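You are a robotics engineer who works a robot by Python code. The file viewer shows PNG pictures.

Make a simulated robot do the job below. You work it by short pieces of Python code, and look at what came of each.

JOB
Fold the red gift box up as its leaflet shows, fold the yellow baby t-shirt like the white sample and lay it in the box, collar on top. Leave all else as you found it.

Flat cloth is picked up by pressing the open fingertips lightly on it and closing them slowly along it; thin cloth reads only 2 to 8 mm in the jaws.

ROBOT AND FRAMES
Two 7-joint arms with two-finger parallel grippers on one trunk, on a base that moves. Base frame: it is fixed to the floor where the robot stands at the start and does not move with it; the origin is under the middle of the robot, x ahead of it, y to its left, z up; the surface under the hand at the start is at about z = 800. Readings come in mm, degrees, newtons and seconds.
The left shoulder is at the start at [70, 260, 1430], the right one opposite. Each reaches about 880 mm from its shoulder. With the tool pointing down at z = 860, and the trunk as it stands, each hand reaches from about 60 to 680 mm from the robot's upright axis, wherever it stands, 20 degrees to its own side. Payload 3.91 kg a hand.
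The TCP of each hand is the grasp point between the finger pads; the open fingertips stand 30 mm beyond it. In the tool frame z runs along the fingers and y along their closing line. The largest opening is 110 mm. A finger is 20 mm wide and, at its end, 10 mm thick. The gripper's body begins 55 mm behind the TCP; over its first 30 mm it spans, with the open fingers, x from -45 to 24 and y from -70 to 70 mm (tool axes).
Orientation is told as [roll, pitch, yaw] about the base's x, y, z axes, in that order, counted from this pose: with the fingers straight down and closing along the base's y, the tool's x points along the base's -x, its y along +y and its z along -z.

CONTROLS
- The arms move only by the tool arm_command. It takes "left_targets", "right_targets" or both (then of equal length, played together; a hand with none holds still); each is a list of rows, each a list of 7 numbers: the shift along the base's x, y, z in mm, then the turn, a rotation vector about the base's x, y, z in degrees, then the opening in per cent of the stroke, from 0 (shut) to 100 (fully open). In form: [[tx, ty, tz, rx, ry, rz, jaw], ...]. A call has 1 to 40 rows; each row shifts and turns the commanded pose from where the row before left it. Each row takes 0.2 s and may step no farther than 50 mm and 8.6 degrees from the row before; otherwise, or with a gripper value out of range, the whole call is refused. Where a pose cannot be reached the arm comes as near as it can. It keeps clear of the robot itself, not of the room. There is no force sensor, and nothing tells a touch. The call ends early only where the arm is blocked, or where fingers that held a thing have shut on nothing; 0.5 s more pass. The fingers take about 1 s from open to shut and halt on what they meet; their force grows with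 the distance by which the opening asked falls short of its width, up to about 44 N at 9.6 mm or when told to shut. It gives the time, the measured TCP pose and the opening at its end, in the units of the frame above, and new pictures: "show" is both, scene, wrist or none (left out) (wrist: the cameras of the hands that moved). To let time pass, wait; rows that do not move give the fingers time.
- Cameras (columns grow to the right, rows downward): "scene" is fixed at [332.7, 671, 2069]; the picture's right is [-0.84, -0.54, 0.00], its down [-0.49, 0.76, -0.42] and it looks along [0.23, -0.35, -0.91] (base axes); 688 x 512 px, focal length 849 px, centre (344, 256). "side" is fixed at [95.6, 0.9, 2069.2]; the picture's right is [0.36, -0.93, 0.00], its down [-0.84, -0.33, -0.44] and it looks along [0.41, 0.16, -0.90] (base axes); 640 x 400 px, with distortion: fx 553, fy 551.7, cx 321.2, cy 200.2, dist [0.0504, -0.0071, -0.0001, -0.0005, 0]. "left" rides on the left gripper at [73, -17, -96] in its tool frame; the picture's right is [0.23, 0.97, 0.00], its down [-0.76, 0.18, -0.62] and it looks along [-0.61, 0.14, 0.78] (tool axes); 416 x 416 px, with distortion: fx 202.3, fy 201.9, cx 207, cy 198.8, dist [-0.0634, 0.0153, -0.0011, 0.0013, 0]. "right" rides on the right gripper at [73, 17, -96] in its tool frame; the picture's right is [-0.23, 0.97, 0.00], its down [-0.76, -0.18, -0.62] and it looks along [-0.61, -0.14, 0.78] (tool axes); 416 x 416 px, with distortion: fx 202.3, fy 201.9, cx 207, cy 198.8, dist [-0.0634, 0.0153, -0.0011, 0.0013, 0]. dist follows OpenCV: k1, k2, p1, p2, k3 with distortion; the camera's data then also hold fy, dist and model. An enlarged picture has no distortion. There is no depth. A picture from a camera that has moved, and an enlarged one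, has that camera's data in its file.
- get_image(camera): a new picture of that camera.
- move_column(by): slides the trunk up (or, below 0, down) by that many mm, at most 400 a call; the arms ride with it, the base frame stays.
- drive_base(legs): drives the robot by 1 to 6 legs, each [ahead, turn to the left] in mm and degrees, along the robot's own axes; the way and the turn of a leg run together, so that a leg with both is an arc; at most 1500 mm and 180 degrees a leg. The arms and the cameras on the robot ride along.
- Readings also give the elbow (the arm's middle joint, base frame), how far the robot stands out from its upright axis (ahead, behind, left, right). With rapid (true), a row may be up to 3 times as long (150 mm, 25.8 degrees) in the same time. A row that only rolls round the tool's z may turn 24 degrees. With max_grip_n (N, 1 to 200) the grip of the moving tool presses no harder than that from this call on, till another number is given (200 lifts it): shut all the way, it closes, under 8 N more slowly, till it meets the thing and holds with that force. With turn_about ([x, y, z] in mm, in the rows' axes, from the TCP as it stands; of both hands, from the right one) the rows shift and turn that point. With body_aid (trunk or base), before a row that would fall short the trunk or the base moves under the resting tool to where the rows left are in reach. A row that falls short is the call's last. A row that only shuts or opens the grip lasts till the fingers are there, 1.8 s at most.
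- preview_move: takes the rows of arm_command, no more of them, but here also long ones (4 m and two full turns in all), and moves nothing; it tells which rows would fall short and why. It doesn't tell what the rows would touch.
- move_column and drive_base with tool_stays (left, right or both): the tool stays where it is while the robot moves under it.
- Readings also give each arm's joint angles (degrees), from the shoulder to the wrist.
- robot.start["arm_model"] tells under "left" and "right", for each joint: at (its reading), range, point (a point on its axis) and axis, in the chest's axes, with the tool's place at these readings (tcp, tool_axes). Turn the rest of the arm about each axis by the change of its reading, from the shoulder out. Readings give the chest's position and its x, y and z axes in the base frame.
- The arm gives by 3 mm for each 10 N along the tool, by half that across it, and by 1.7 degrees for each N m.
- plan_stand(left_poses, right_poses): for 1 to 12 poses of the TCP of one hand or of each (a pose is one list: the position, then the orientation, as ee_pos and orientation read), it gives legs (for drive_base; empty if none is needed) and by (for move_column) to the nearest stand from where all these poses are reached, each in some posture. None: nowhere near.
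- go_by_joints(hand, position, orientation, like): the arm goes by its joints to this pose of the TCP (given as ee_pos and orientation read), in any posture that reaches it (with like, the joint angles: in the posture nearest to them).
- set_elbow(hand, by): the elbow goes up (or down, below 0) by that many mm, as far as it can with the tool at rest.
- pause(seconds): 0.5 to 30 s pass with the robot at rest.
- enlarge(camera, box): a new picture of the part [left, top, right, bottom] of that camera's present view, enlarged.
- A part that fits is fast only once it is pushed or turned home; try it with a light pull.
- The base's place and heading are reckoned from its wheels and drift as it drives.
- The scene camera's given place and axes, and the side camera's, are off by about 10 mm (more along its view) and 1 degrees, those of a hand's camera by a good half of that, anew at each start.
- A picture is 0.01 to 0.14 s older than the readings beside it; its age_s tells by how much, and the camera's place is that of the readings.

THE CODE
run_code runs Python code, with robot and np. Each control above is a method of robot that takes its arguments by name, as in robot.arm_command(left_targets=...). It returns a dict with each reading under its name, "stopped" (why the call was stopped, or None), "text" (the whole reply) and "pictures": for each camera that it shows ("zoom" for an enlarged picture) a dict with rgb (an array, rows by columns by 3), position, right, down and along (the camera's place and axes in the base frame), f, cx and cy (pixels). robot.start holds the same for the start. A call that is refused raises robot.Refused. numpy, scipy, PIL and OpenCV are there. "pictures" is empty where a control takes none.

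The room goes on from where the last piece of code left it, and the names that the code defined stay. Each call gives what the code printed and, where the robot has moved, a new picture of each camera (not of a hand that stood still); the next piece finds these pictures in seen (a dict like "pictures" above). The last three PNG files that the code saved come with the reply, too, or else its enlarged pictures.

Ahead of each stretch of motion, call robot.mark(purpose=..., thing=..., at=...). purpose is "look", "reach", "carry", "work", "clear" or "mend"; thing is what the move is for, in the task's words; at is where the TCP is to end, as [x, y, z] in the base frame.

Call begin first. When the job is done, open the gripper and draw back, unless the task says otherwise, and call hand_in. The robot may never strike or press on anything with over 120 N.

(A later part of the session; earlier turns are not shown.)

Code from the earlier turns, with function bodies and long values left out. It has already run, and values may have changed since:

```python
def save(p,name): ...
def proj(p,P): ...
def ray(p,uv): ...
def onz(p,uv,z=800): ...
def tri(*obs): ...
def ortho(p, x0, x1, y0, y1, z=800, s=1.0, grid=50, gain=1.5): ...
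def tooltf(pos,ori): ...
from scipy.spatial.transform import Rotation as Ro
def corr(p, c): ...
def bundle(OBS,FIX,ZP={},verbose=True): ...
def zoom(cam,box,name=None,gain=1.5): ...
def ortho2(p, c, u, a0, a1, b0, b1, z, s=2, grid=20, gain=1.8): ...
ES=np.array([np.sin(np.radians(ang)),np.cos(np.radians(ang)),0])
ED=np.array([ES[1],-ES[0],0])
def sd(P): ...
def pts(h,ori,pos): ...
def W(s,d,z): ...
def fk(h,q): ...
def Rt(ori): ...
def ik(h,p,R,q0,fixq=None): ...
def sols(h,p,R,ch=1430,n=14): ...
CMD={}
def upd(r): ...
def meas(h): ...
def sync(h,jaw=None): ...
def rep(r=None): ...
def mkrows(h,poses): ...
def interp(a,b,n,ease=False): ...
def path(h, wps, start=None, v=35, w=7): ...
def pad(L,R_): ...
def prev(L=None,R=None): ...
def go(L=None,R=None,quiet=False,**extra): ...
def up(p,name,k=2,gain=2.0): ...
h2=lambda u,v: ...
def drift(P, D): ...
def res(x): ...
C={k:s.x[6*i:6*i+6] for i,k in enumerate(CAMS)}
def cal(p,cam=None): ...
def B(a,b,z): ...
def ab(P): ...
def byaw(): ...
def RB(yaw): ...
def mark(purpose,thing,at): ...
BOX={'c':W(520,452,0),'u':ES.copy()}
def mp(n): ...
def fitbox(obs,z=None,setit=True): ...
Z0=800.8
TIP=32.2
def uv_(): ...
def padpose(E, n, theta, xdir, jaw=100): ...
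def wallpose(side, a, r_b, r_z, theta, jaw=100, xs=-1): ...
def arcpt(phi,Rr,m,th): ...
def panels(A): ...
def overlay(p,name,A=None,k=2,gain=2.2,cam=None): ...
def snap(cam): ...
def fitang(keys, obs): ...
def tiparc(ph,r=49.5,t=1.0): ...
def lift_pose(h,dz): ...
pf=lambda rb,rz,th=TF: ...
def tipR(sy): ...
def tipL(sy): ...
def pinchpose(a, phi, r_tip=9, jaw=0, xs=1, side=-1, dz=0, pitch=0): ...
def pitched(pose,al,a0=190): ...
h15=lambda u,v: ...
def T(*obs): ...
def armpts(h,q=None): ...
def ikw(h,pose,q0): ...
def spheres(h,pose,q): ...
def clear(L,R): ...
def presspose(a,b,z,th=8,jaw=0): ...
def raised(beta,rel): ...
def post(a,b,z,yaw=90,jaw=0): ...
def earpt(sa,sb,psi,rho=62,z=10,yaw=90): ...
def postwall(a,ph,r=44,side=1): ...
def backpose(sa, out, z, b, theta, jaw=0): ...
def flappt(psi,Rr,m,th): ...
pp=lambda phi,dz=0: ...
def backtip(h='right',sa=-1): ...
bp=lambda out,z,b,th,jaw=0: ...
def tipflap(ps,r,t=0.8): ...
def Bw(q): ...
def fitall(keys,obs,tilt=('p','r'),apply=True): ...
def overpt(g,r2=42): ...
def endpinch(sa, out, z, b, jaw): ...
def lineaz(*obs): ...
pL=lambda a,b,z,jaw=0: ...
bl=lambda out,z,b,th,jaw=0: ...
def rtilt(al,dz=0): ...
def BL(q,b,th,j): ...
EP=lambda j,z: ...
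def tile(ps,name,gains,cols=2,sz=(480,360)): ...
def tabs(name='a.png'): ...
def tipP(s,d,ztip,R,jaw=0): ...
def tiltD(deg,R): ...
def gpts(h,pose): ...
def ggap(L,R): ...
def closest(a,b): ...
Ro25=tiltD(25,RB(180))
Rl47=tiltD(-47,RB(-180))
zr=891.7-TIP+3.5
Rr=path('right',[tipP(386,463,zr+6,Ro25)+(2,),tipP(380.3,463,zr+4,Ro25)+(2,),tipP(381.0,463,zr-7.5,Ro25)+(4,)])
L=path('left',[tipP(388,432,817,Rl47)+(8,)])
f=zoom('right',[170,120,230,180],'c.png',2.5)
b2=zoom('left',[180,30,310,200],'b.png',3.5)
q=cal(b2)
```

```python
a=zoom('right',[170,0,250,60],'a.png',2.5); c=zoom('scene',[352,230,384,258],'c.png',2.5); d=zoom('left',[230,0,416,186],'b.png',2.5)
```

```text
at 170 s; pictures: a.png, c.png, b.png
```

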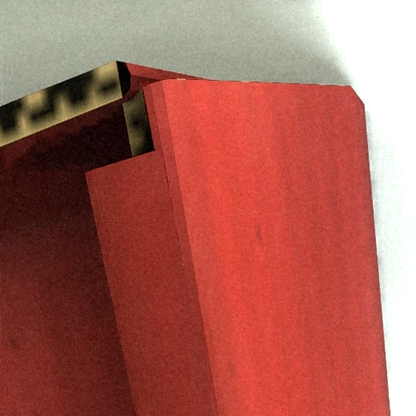

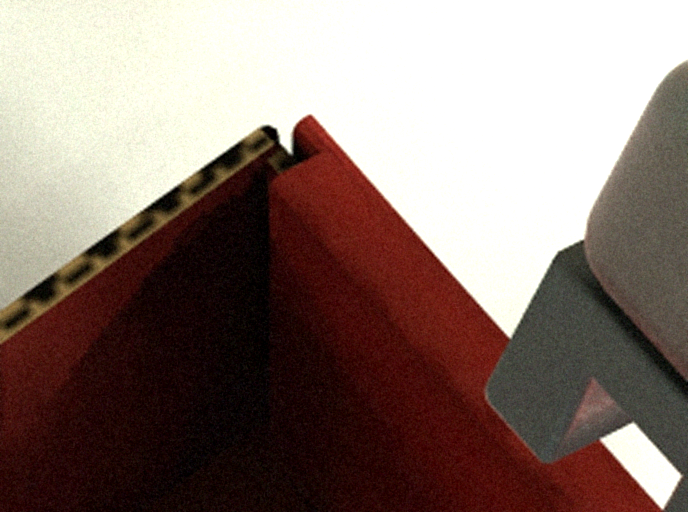

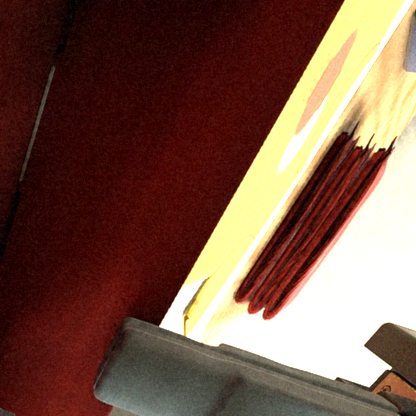

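```python
for ua,uc in [((86,173),(273,178)),((156,151),(326,151)),((152,83),(309,117))]:
    P,e=tri((cal(a),np.array(ua)),(cal(c),np.array(uc))); print(sd(P),e)
# left cam: silhouette of the top, for several s
q=cal(d)
for uv in [(344,0),(250,165),(160,324)]:
    o,dd=ray(q,np.array(uv)); 
    print(uv,[sd(o+dd*((s_-o@ES)/(dd@ES))) for s_ in (370,363)])
print(sd(q['position']),sd(cal(a)['position']))
for uv in [(126,319),(95,390)]:
    o,dd=ray(q,np.array(uv)); print('finger',[sd(o+dd*((s_-o@ES)/(dd@ES))) for s_ in (390,)])
print(C)
```

```text
[368.9 550.2 861.1] [array([1.5, 2.7]), array([-1.8, -1.3])]
[362.4 550.  859.2] [array([2.4, 4.4]), array([-3., -2.])]
[361.5 554.1 859.4] [array([3.6, 7.2]), array([-4.3, -3.2])]
(344, 0) [array([370. , 539.2, 863.3]), array([363. , 541. , 861.7])]
(250, 165) [array([370. , 512.5, 863.1]), array([363. , 512.8, 861.6])]
(160, 324) [array([370. , 474. , 863.1]), array([363. , 472.3, 861.5])]
[499.3 506.9 891.7] [310.5 540.8 968.8]
finger [array([390. , 476.8, 859.7])]
finger [array([390. , 456.6, 861. ])]
{'scene': array([-2.76352352, -2.06569781,  7.73644119, -0.30874522, -0.82008692,
        0.31035477]), 'side': array([ 0.88748524, -1.10519282, 15.37719475, -0.06422847,  0.06809237,
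        0.65336398]), 'left': array([-2.84338345,  1.93944938, -5.0139506 ,  0.13871661,  0.08539283,
       -0.25436444]), 'right': array([-0.21534698,  0.88117952, -7.1676767 ,  0.35926709,  0.31886478,
       -0.66642008])}
at 170 s; pictures: none, as the robot has not moved
```

```python
Rr=path('right',[tipP(383,463,876,Ro25)+(2,),tipP(375.7,463,876,Ro25)+(2,),tipP(375.7,463,868,Ro25)+(2,),tipP(375.7,463,863,Ro25)+(2,),tipP(376.5,463,856.5,Ro25)+(3,)])
print(ggap(None,Rr))
go(None,Rr)
f=zoom('right',[170,120,230,180],'c.png',2.5); b2=zoom('left',[180,30,310,200],'b.png',3.5)
q=cal(f)
```

```text
[16, 18, 22, 25, 24, 21, 20, 18, 16, 15, 14]
left sdz [411.9 433.3 837.2] err(s,d,z) [ 0.4  1.3 -1.8] rot err [ 0.1 -0.2  0.1] grip 0.0 q [47, 9, -114, 75, -8, -5, -42]
right sdz [363.5 463.8 892.2] err(s,d,z) [0.6 0.8 6.5] rot err [-0.   0.2  0.2] grip 0.0 q [64, 32, -118, 100, -28, -15, -34]
at 172 s; pictures: scene, right, side, c.png, b.png
```

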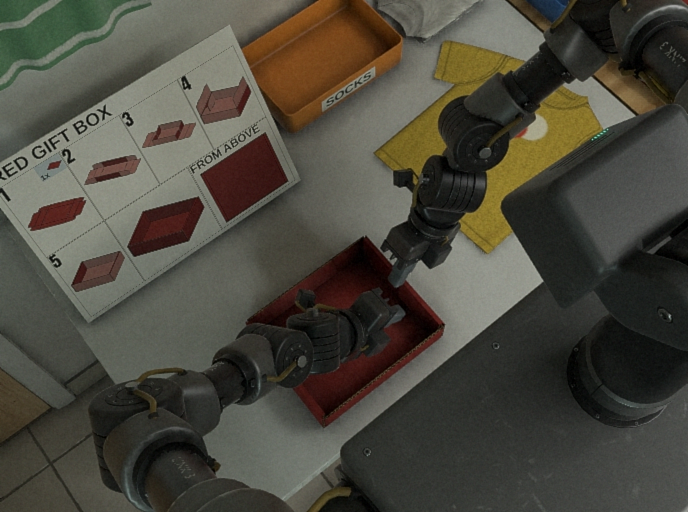

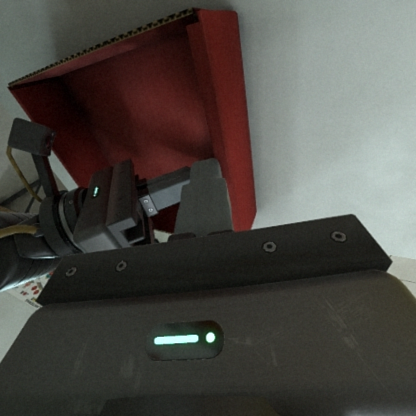

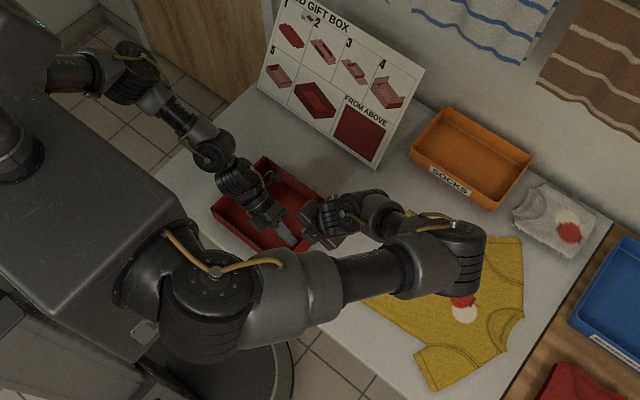

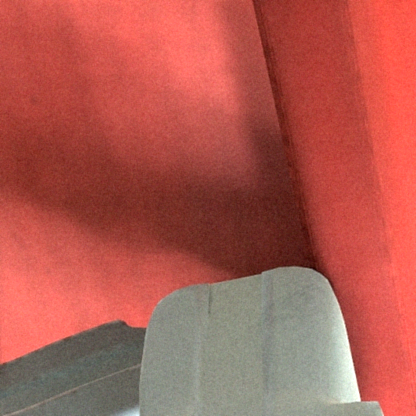

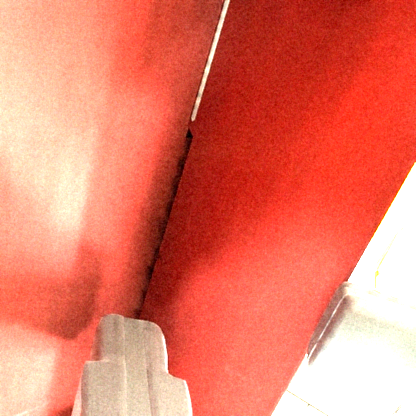

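```python
L=path('left',[tipP(379,432,816,Rl47)+(2,),tipP(373.5,432,813.5,Rl47)+(4,)])
pr_,Rm=meas('right'); print(closest(L[-1],[pr_,Rm,0]))
go(L,None)
b2=zoom('left',[180,0,310,200],'b.png',3.5); c=zoom('scene',[368,255,438,340],'c.png',4)
```

```text
(np.float64(12.4), array([390.9, 444.9, 859.9]), array([387. , 453.7, 867.7]), array([ 13.,  22., -12.]), array([-10., -11.,  32.]))
left sdz [397.6 433.8 834.2] err(s,d,z) [ 0.5  1.8 -1.3] rot err [ 0.1 -0.2  0.1] grip 0.0 q [47, 7, -114, 72, -8, -5, -42]
right sdz [363.5 463.8 891.9] err(s,d,z) [0.6 0.8 6.2] rot err [-0.   0.2  0.2] grip 0.0 q [64, 32, -118, 100, -28, -15, -34]
at 174 s; pictures: scene, left, side, b.png, c.png
```

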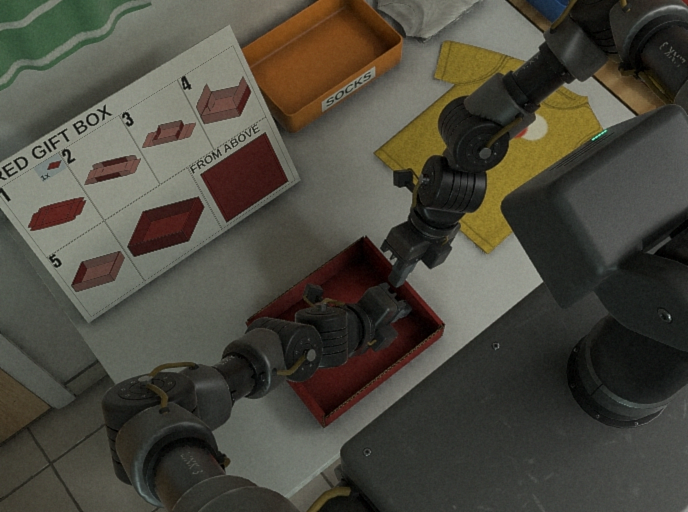

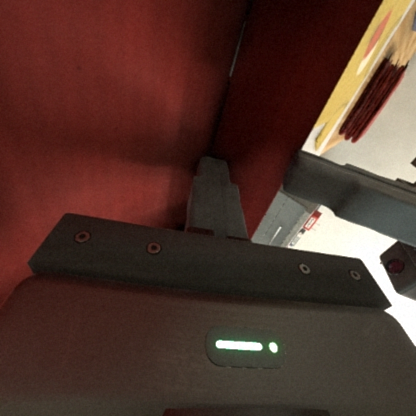

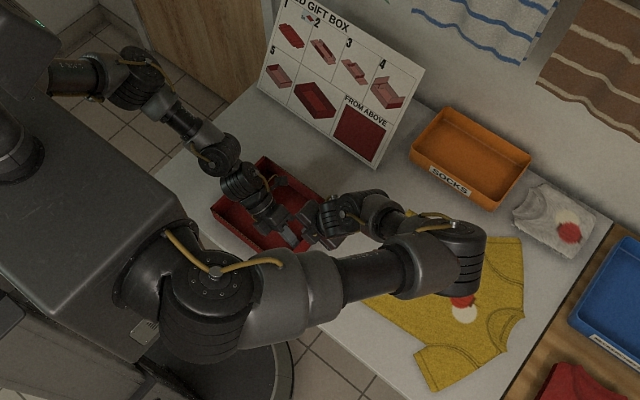

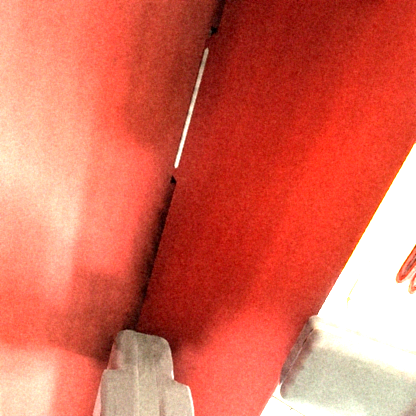

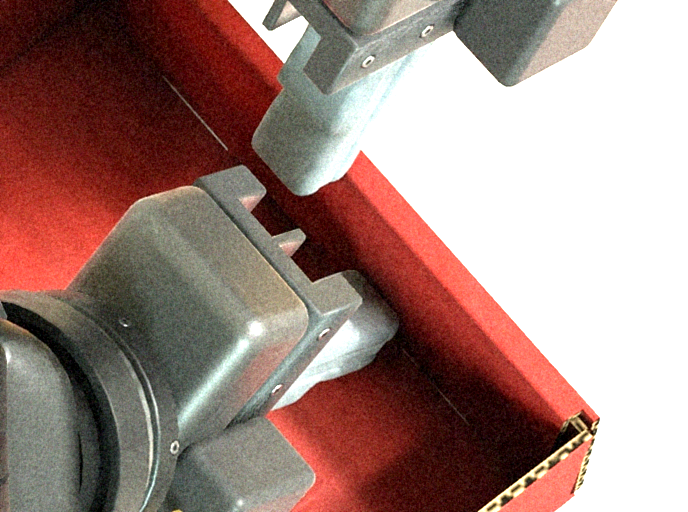

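```python
L=path('left',[tipP(369.3,432,812.3,Rl47)+(3,)])
go(L,None)
b2=zoom('left',[200,0,290,110],'b.png',3.5); c=zoom('scene',[368,255,438,340],'c.png',4)
```

```text
left sdz [396.8 433.9 834.2] err(s,d,z) [ 3.9  1.9 -0.1] rot err [ 0.1 -0.2  0.1] grip 0.0 q [47, 6, -114, 72, -8, -5, -42]
right sdz [363.5 463.8 891.9] err(s,d,z) [0.7 0.8 6.2] rot err [-0.3  0.2  0.2] grip 0.0 q [64, 32, -118, 100, -28, -15, -34]
at 175 s; pictures: scene, side, b.png, c.png
```

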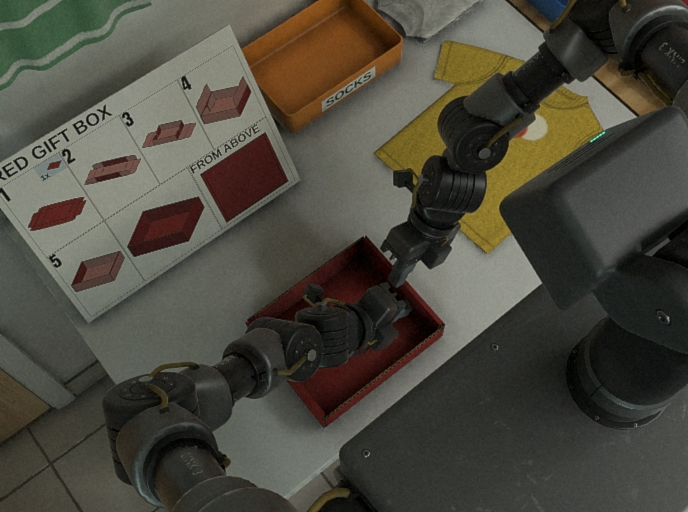

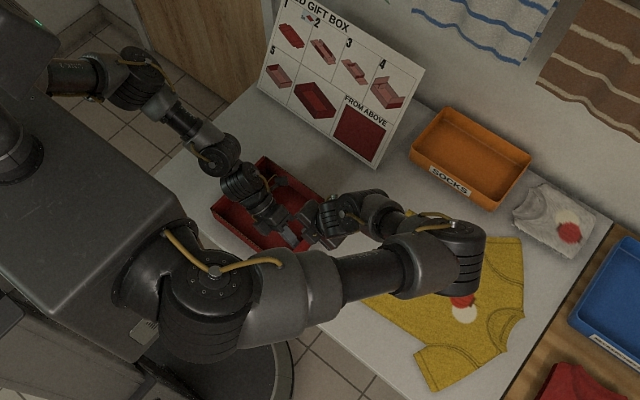

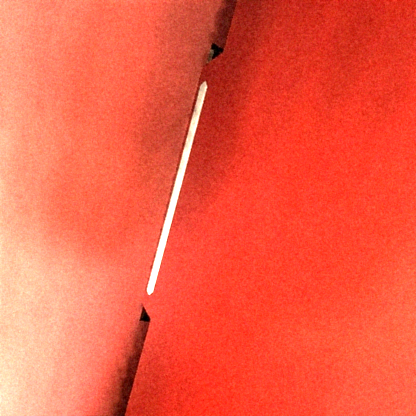

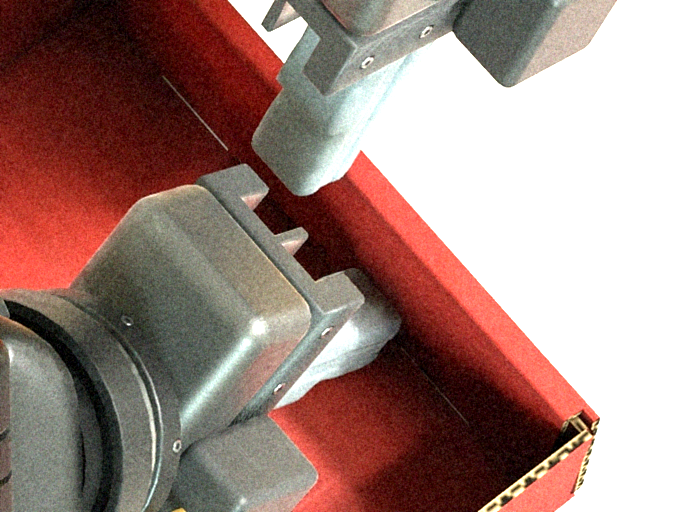

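```python
L=path('left',[tipP(366.0,432,811.3,Rl47)+(3,)])
go(L,None)
b2=zoom('left',[200,0,290,110],'b.png',3.5); c=zoom('scene',[368,255,438,340],'c.png',4)
```

```text
left sdz [388.8 435.  831.2] err(s,d,z) [-0.7  3.  -2.1] rot err [ 0.3 -0.   0.1] grip 0.0 q [46, 6, -114, 71, -8, -4, -42]
right sdz [362.8 464.7 884.7] err(s,d,z) [-0.1  1.7 -1. ] rot err [-0.2  0.5  0.2] grip 0.0 q [64, 32, -119, 99, -27, -15, -35]
at 176 s; pictures: scene, right, left, side, b.png, c.png
```

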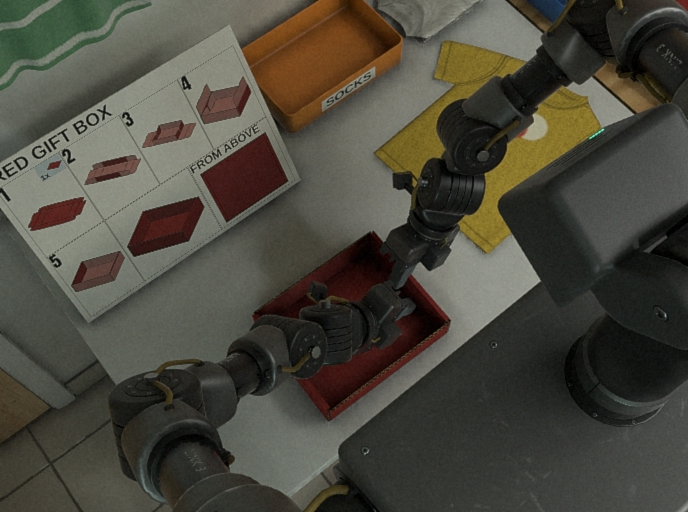

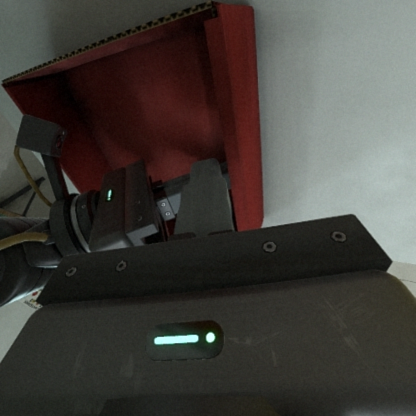

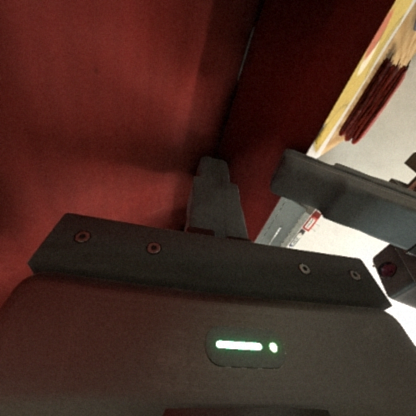

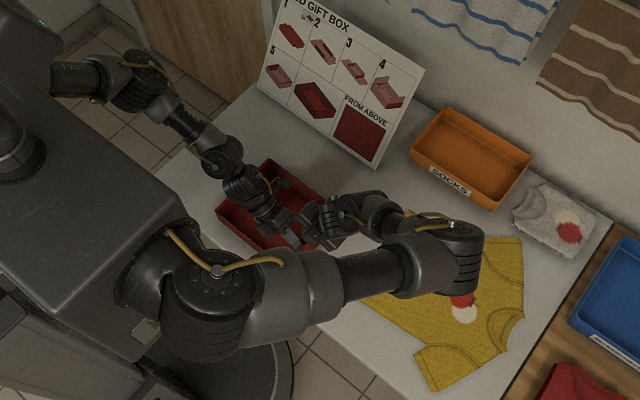

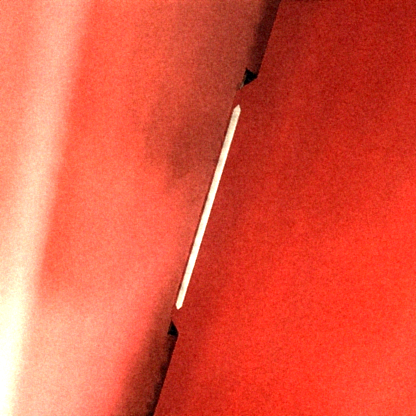

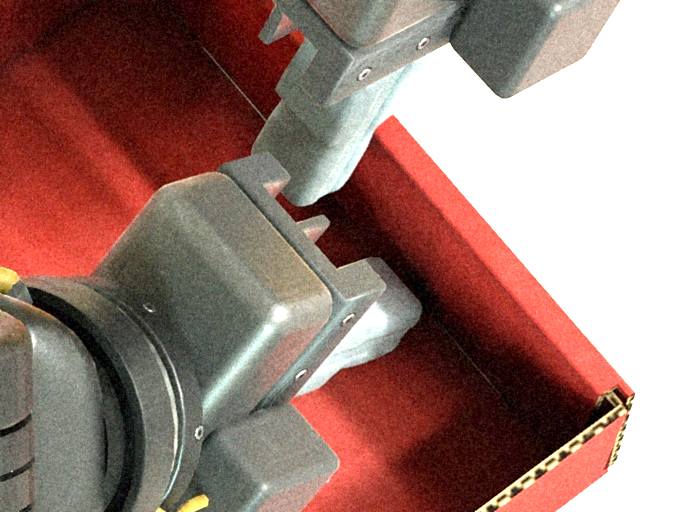

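```python
f=zoom('right',[170,0,290,190],'c.png',2.5); q=cal(f); print(f['rgb'].shape)
sc=zoom('scene',[240,215,460,430],'a.png',2)
```

```text
(416, 416, 3)
at 176 s; pictures: c.png, a.png
```

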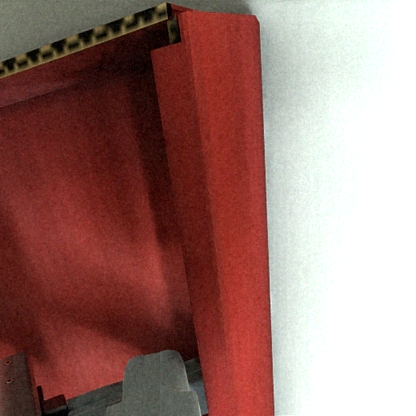

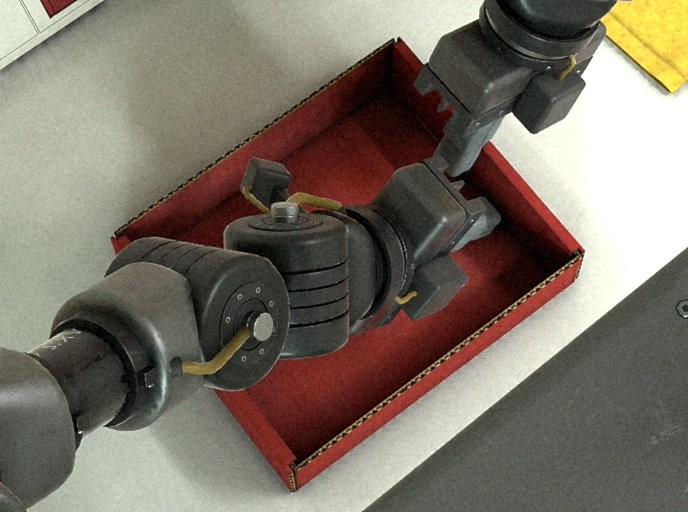

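```python
q=cal(f)
for uv in [(151,49),(196,350),(207,414)]: print('inner top',sd(onz(q,np.array(uv),861.3)))
for uv in [(259,22),(273,410)]: print('outer foot',sd(onz(q,np.array(uv),800.3)))
q=cal(sc); K=[sd(onz(q,np.array(uv),859.5)) for uv in [(399,39),(584,253),(291,466),(111,240)]]; print(K)
K=np.array(K); print('centre',K.mean(0))
```

```text
inner top [354.1 550.7 861.3]
inner top [356.6 479.8 861.3]
inner top [356.9 454.4 861.3]
outer foot [346.7 553.2 800.3]
outer foot [350.  410.9 800.3]
[array([348.1, 551.6, 859.5]), array([352.1, 362.4, 859.5]), array([580. , 370.3, 859.5]), array([579.9, 556.2, 859.5])]
centre [465.025 460.125 859.5  ]
at 176 s; pictures: none, as the robot has not moved
```

```python
BOX['c']=W(465.3,461,0); BOX['u']=Ro.from_euler('z',-1.5,degrees=True).apply(ES)
print(byaw(), ab(W(353,461,0)))
Rv=RB(180)
L=path('left',[tipP(420,436,845,tiltD(-45,RB(-180)))+(2,),tipP(478,448,850,tiltD(-38,RB(-180)))+(3,)])
Rr=path('right',[tipP(372,463,878,Ro25,10)+(2,),tipP(353.2,461,876,Rv,30)+(4,),tipP(353.2,461,866,Rv,30)+(1,),tipP(353.2,461,Z0+13,Rv,30)+(3,),tipP(353.2,461,Z0+13,Rv,0)+(1,)])
g=ggap(L,Rr); print(g); c1=clear(L,Rr)
for q in L:
    G=gpts('left',q); S=np.stack([G@ES,G@ED,G[:,2]],1); low=S[S[:,2]<864]
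    print(S[:,2].min().round(), (low.min(0).round(),low.max(0).round()) if len(low) else None)
```

```text
-19.752825437462164 [-112.3    2.9    0. ]
[16, 40, 46, 51, 58, 52, 52, 52, 53, 54, 54]
gap [20, 39, 45, 50, 55, 48, 46, 45, 47, 51, 51] end q [  55   20 -114   91  -18  -13  -39] [  62   17 -119   90  -53  -26  -16]
820.0 (array([385., 409., 820.]), array([525., 461., 864.]))
837.0 (array([412., 412., 837.]), array([538., 464., 864.]))
839.0 (array([431., 416., 839.]), array([550., 468., 864.]))
841.0 (array([450., 431., 841.]), array([500., 458., 864.]))
843.0 (array([469., 436., 843.]), array([515., 462., 864.]))
at 176 s; pictures: none, as the robot has not moved
```

```python
L[-1]=list(tipP(466,446,846,tiltD(-40,RB(-180))))
print(ggap(L,Rr))
mark('work','red gift box: pinch the right inner wall out against the ears',Rr[-1][0])
go(L,Rr)
def rtab(name='b.png'):
    p=snap('left'); P=[B(-109.3,b_,Z0) for b_ in (25,70)]; uv=proj(cal(p),P); c=uv.mean(0); r=np.abs(uv-c).max()+14
    return zoom('left',[max(c[0]-r,0),max(c[1]-r,0),min(c[0]+r,416),min(c[1]+r,416)],name,3.5)
b2=rtab(); c=zoom('scene',[405,305,441,338],'c.png',4)
```

```text
[16, 40, 46, 51, 51, 45, 45, 44, 44, 45, 45]
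left sdz [486.7 447.3 869. ] err(s,d,z) [-0.   1.3 -1.7] rot err [0.2 0.2 0.3] grip 0.0 q [55, 18, -116, 89, -14, -11, -39]
right sdz [353.8 461.8 846.2] err(s,d,z) [0.6 0.8 0.2] rot err [ 0.   0.3 -0.2] grip 8.4 q [65, 15, -124, 90, -50, -24, -14]
at 180 s; pictures: scene, right, left, side, b.png, c.png
```

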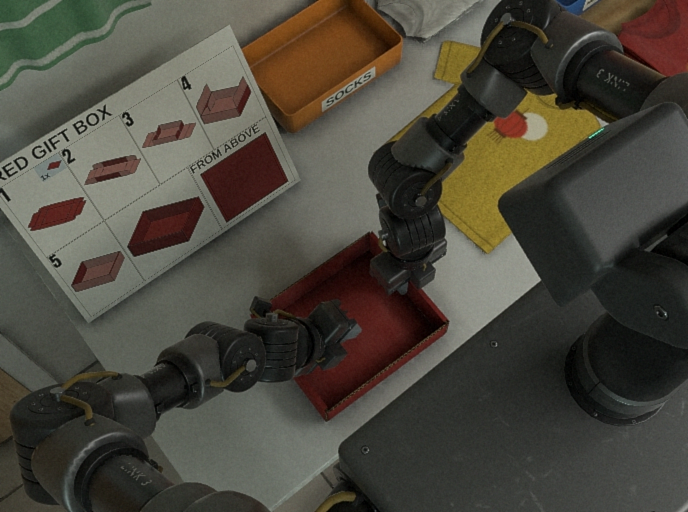

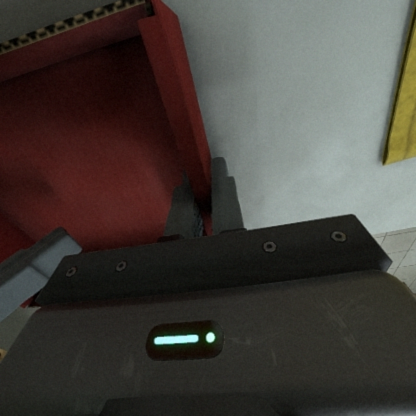

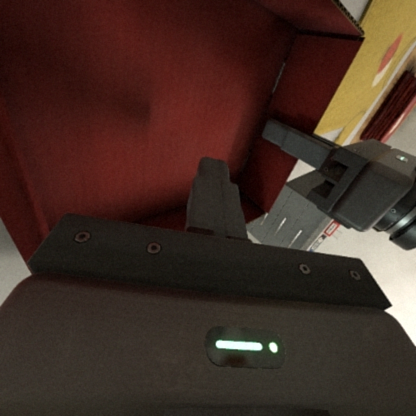

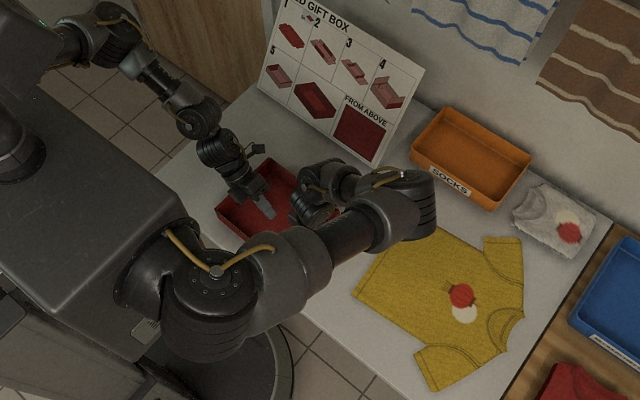

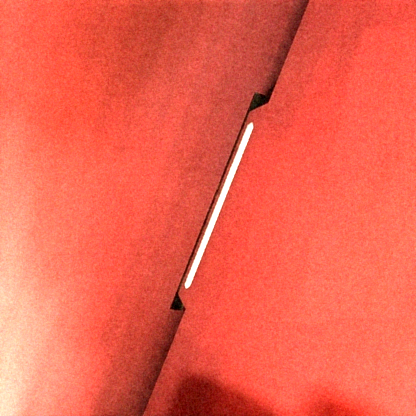

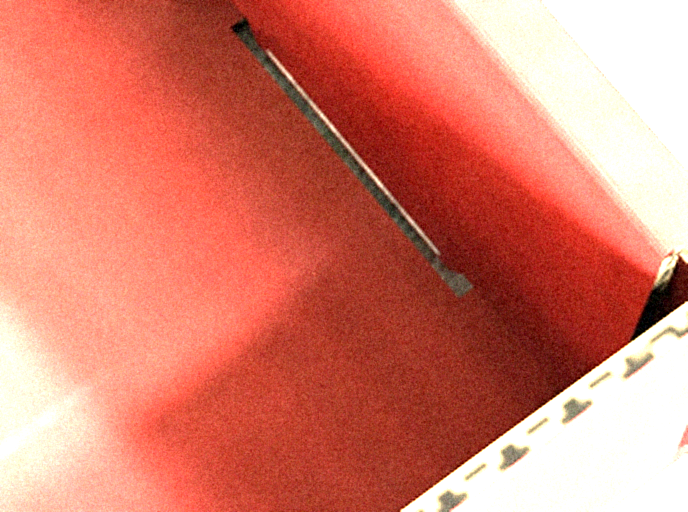

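```python
p0=CMD['right'][0].copy()
mark('work','red gift box: press the right inner wall down into the slots',p0+[0,0,-9])
go(None,path('right',[(p0+[0,0,-8.5],None,0,3)]))
b1=rtab('a.png')
go(None,[CMD['right']],max_grip_n=20)
b2=rtab('b.png'); c=zoom('scene',[405,305,441,338],'c.png',4)
```

```text
left sdz [486.9 445.7 869.4] err(s,d,z) [ 0.2 -0.3 -1.3] rot err [0.1 0.1 0.3] grip 0.0 q [55, 18, -116, 88, -14, -11, -39]
right sdz [354. 462. 846.] err(s,d,z) [0.8 1.  8.5] rot err [-0.1  0.4 -0.1] grip 8.4 q [65, 15, -124, 89, -50, -23, -14]
left sdz [486.9 445.9 869.4] err(s,d,z) [ 0.2 -0.1 -1.3] rot err [0.1 0.1 0.3] grip 0.0 q [55, 18, -116, 89, -14, -11, -39]
right sdz [354.1 461.9 845.5] err(s,d,z) [0.9 0.9 8. ] rot err [-0.2  0.4 -0. ] grip 8.7 q [65, 15, -124, 89, -50, -24, -14]
at 181 s; pictures: scene, side, a.png, b.png, c.png
```

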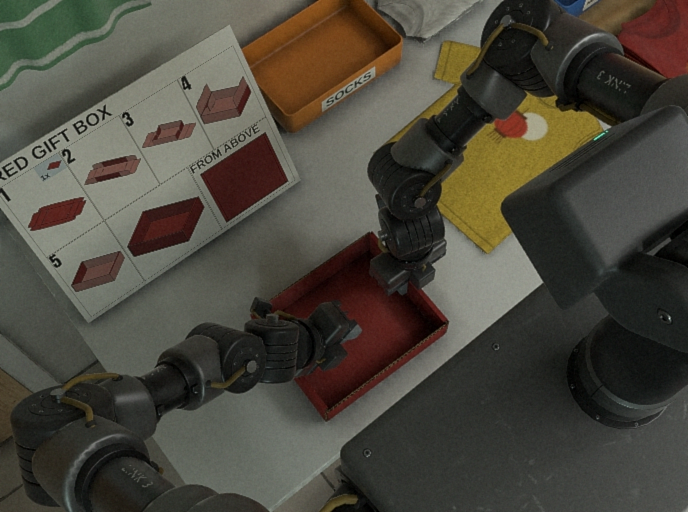

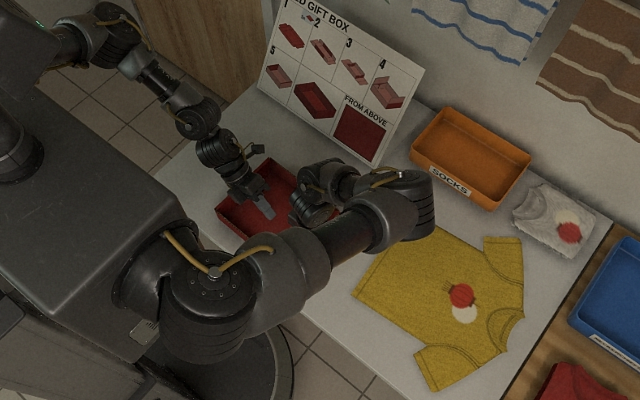

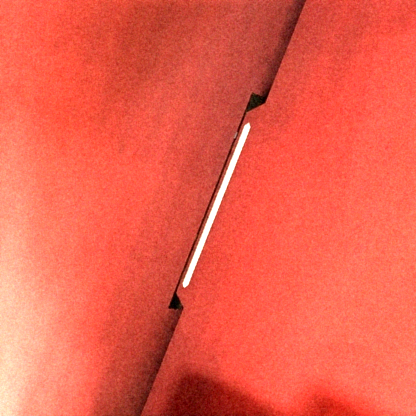

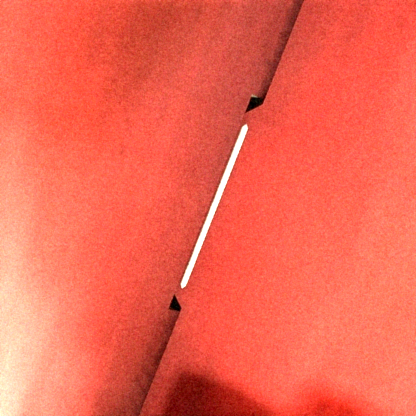

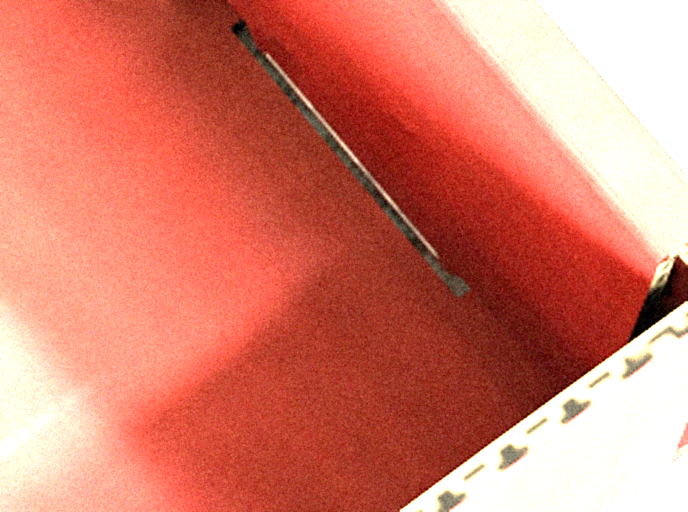

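```python
go(None,path('right',[(p0+[0,0,-9.8],None,0,2)]),max_grip_n=13)
b2=rtab('b.png'); c=zoom('scene',[405,305,441,338],'c.png',4)
```

```text
left sdz [487.3 446.1 869.7] err(s,d,z) [ 0.6  0.1 -1. ] rot err [0.1 0.1 0.3] grip 0.0 q [55, 18, -116, 89, -14, -11, -39]
right sdz [354.2 462.  843.4] err(s,d,z) [1.  1.  7.2] rot err [-0.3  0.3 -0. ] grip 9.3 q [65, 14, -124, 89, -50, -24, -14]
at 182 s; pictures: scene, side, b.png, c.png
```

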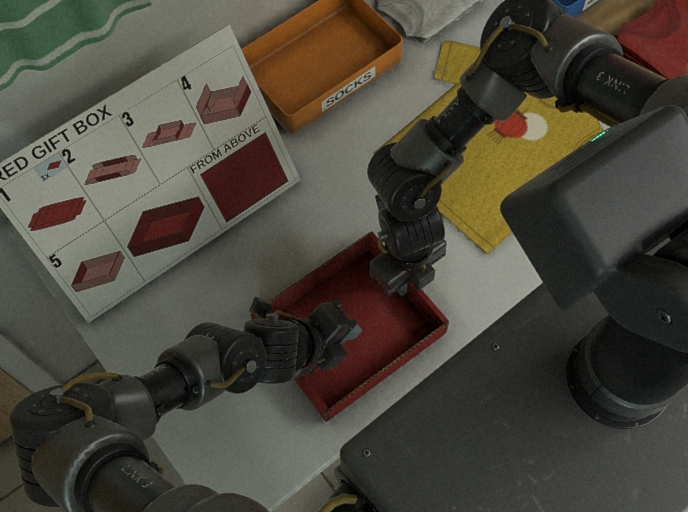

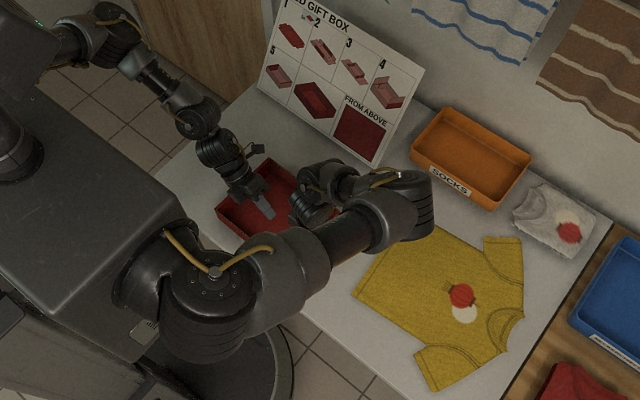

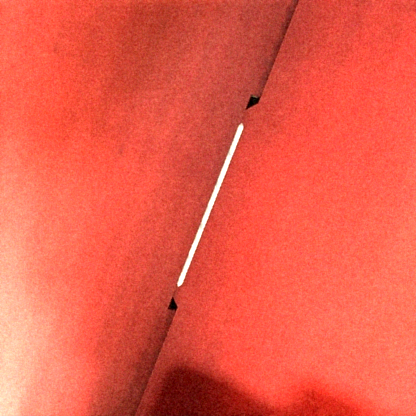

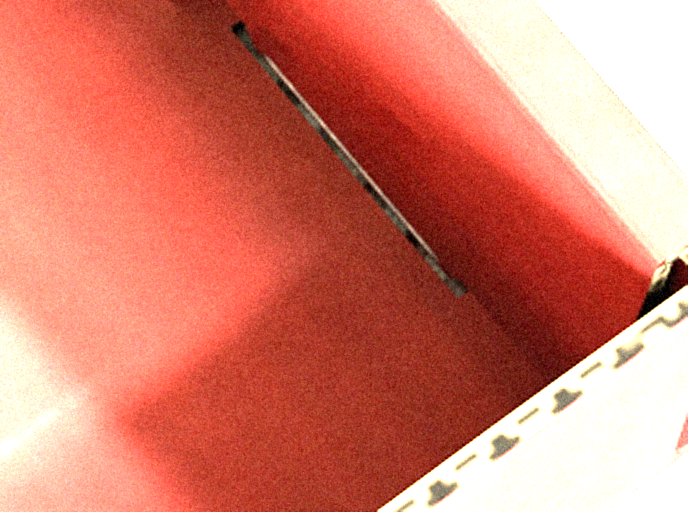

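```python
go(None,path('right',[(p0+[0,0,-11.0],None,0,2)]),max_grip_n=7)
b1=rtab('a.png')
b2=b1; c=zoom('scene',[405,305,441,338],'c.png',4)
```

```text
left sdz [487.1 446.6 869.6] err(s,d,z) [ 0.4  0.6 -1.1] rot err [0.2 0.2 0.3] grip 0.0 q [55, 18, -116, 89, -14, -11, -39]
right sdz [354.3 462.3 839.7] err(s,d,z) [1.1 1.3 4.7] rot err [-0.2  0.2 -0. ] grip 9.3 q [64, 14, -124, 88, -49, -24, -15]
at 183 s; pictures: scene, right, side, a.png, c.png
```

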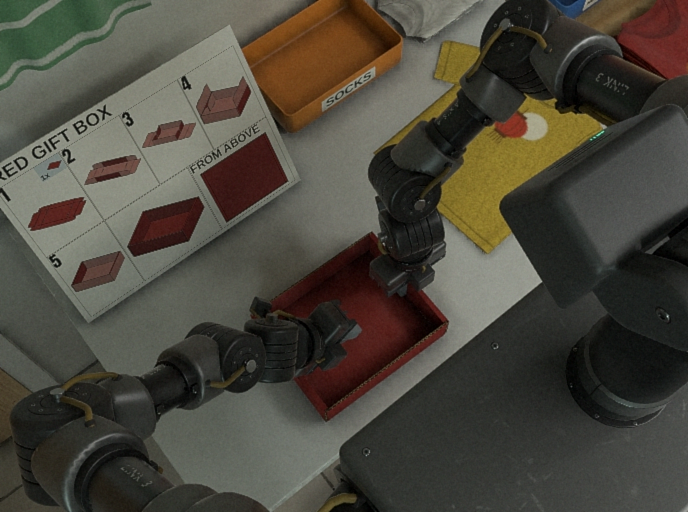

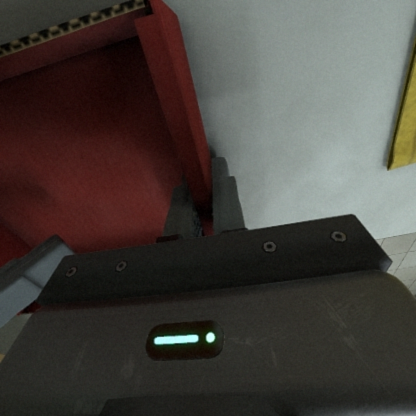

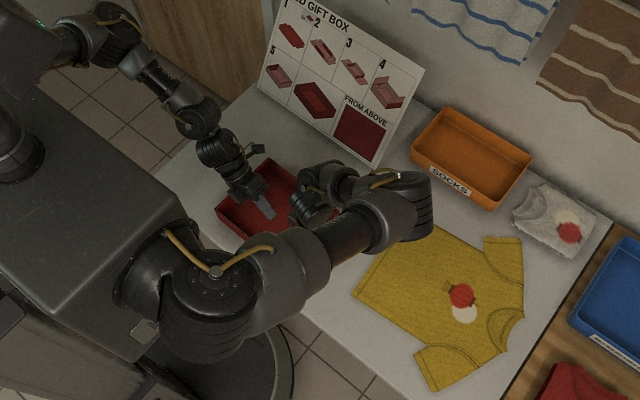

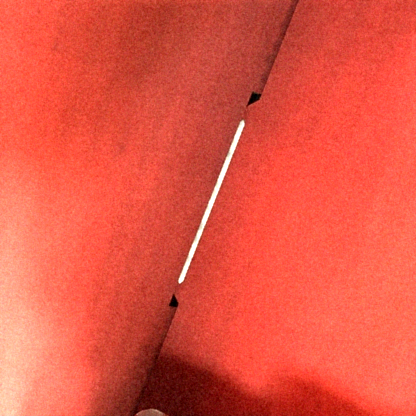

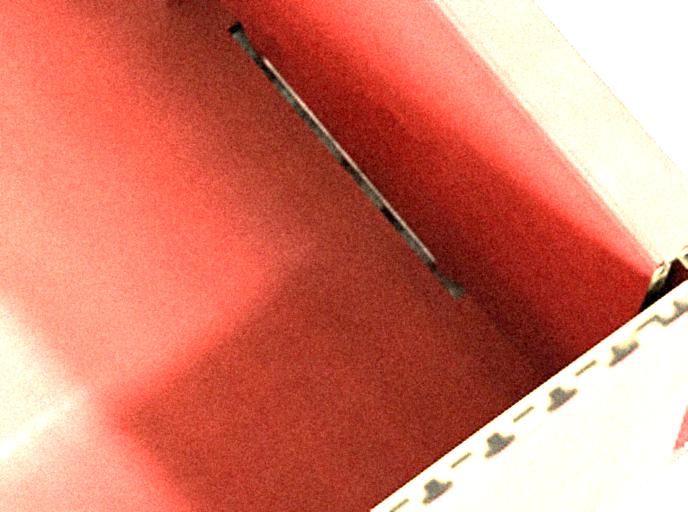

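```python
go(None,[CMD['right']]*2,max_grip_n=2)
b1=rtab('a.png')
go(None,path('right',[(None,None,22,1),(None,None,22,1)]),max_grip_n=60)
b2=rtab('b.png'); c=zoom('scene',[405,305,441,338],'c.png',4)
```

```text
left sdz [487.  447.1 869.4] err(s,d,z) [ 0.3  1.1 -1.3] rot err [0.2 0.2 0.3] grip 0.0 q [55, 18, -116, 89, -14, -11, -39]
right sdz [353.9 462.1 836.7] err(s,d,z) [0.7 1.1 1.7] rot err [ 0.3  0.2 -0. ] grip 9.6 q [64, 15, -124, 88, -48, -24, -16]
left sdz [487.  447.4 869.4] err(s,d,z) [ 0.3  1.4 -1.3] rot err [0.2 0.2 0.3] grip 0.0 q [55, 18, -116, 89, -14, -11, -39]
right sdz [353.9 461.9 835.5] err(s,d,z) [0.7 0.9 0.5] rot err [ 0.   0.6 -0. ] grip 24.6 q [64, 14, -124, 88, -49, -23, -16]
at 185 s; pictures: scene, right, side, a.png, b.png, c.png
```

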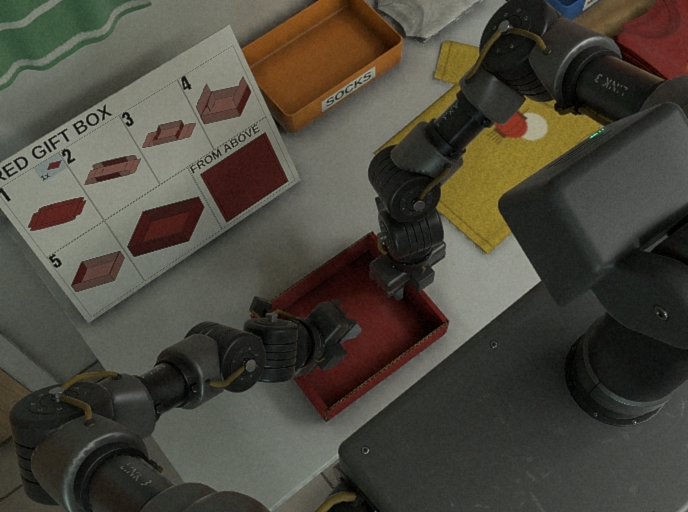

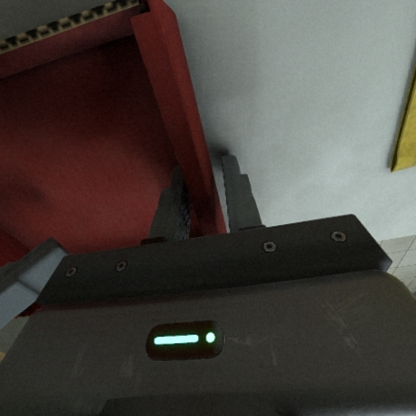

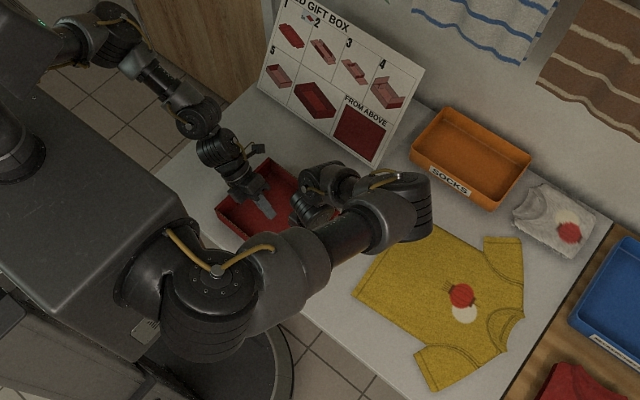

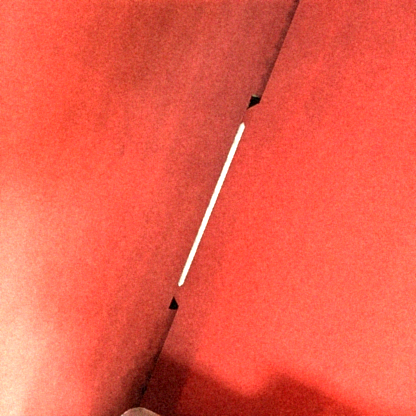

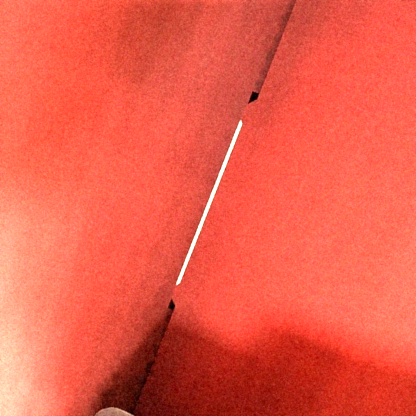

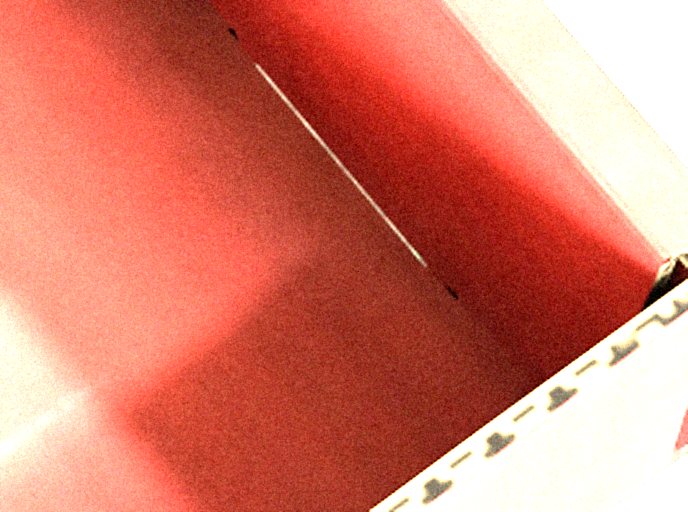

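```python
Rr=path('right',[tipP(353.4,461,850,Rv,22)+(2,),tipP(353.4,461,876,Rv,22)+(1,),tipP(356,461,880,Rv,0)+(2,),tipP(358.8,461,874,Rv,0)+(2,),tipP(358.8,461,863,Rv,0)+(2,),tipP(358.8,461,849.0,Rv,0)+(5,)])
print(ggap(None,Rr))
go(None,Rr)
b2=rtab('b.png'); c=zoom('scene',[405,305,441,338],'c.png',4); f=zoom('right',[170,120,230,180],'a.png',2.5)
```

```text
[44, 44, 44, 43, 43, 41, 39, 39, 39, 39, 39, 39, 39, 39]
left sdz [487.3 446.1 869.5] err(s,d,z) [ 0.6  0.1 -1.2] rot err [0.1 0.1 0.3] grip 0.0 q [55, 18, -116, 88, -14, -11, -39]
right sdz [360.4 461.9 890.4] err(s,d,z) [1.6 0.9 9.2] rot err [-0.2  0.2 -0.1] grip 0.0 q [70, 15, -122, 97, -55, -24, -8]
at 188 s; pictures: scene, right, side, b.png, c.png, a.png
```

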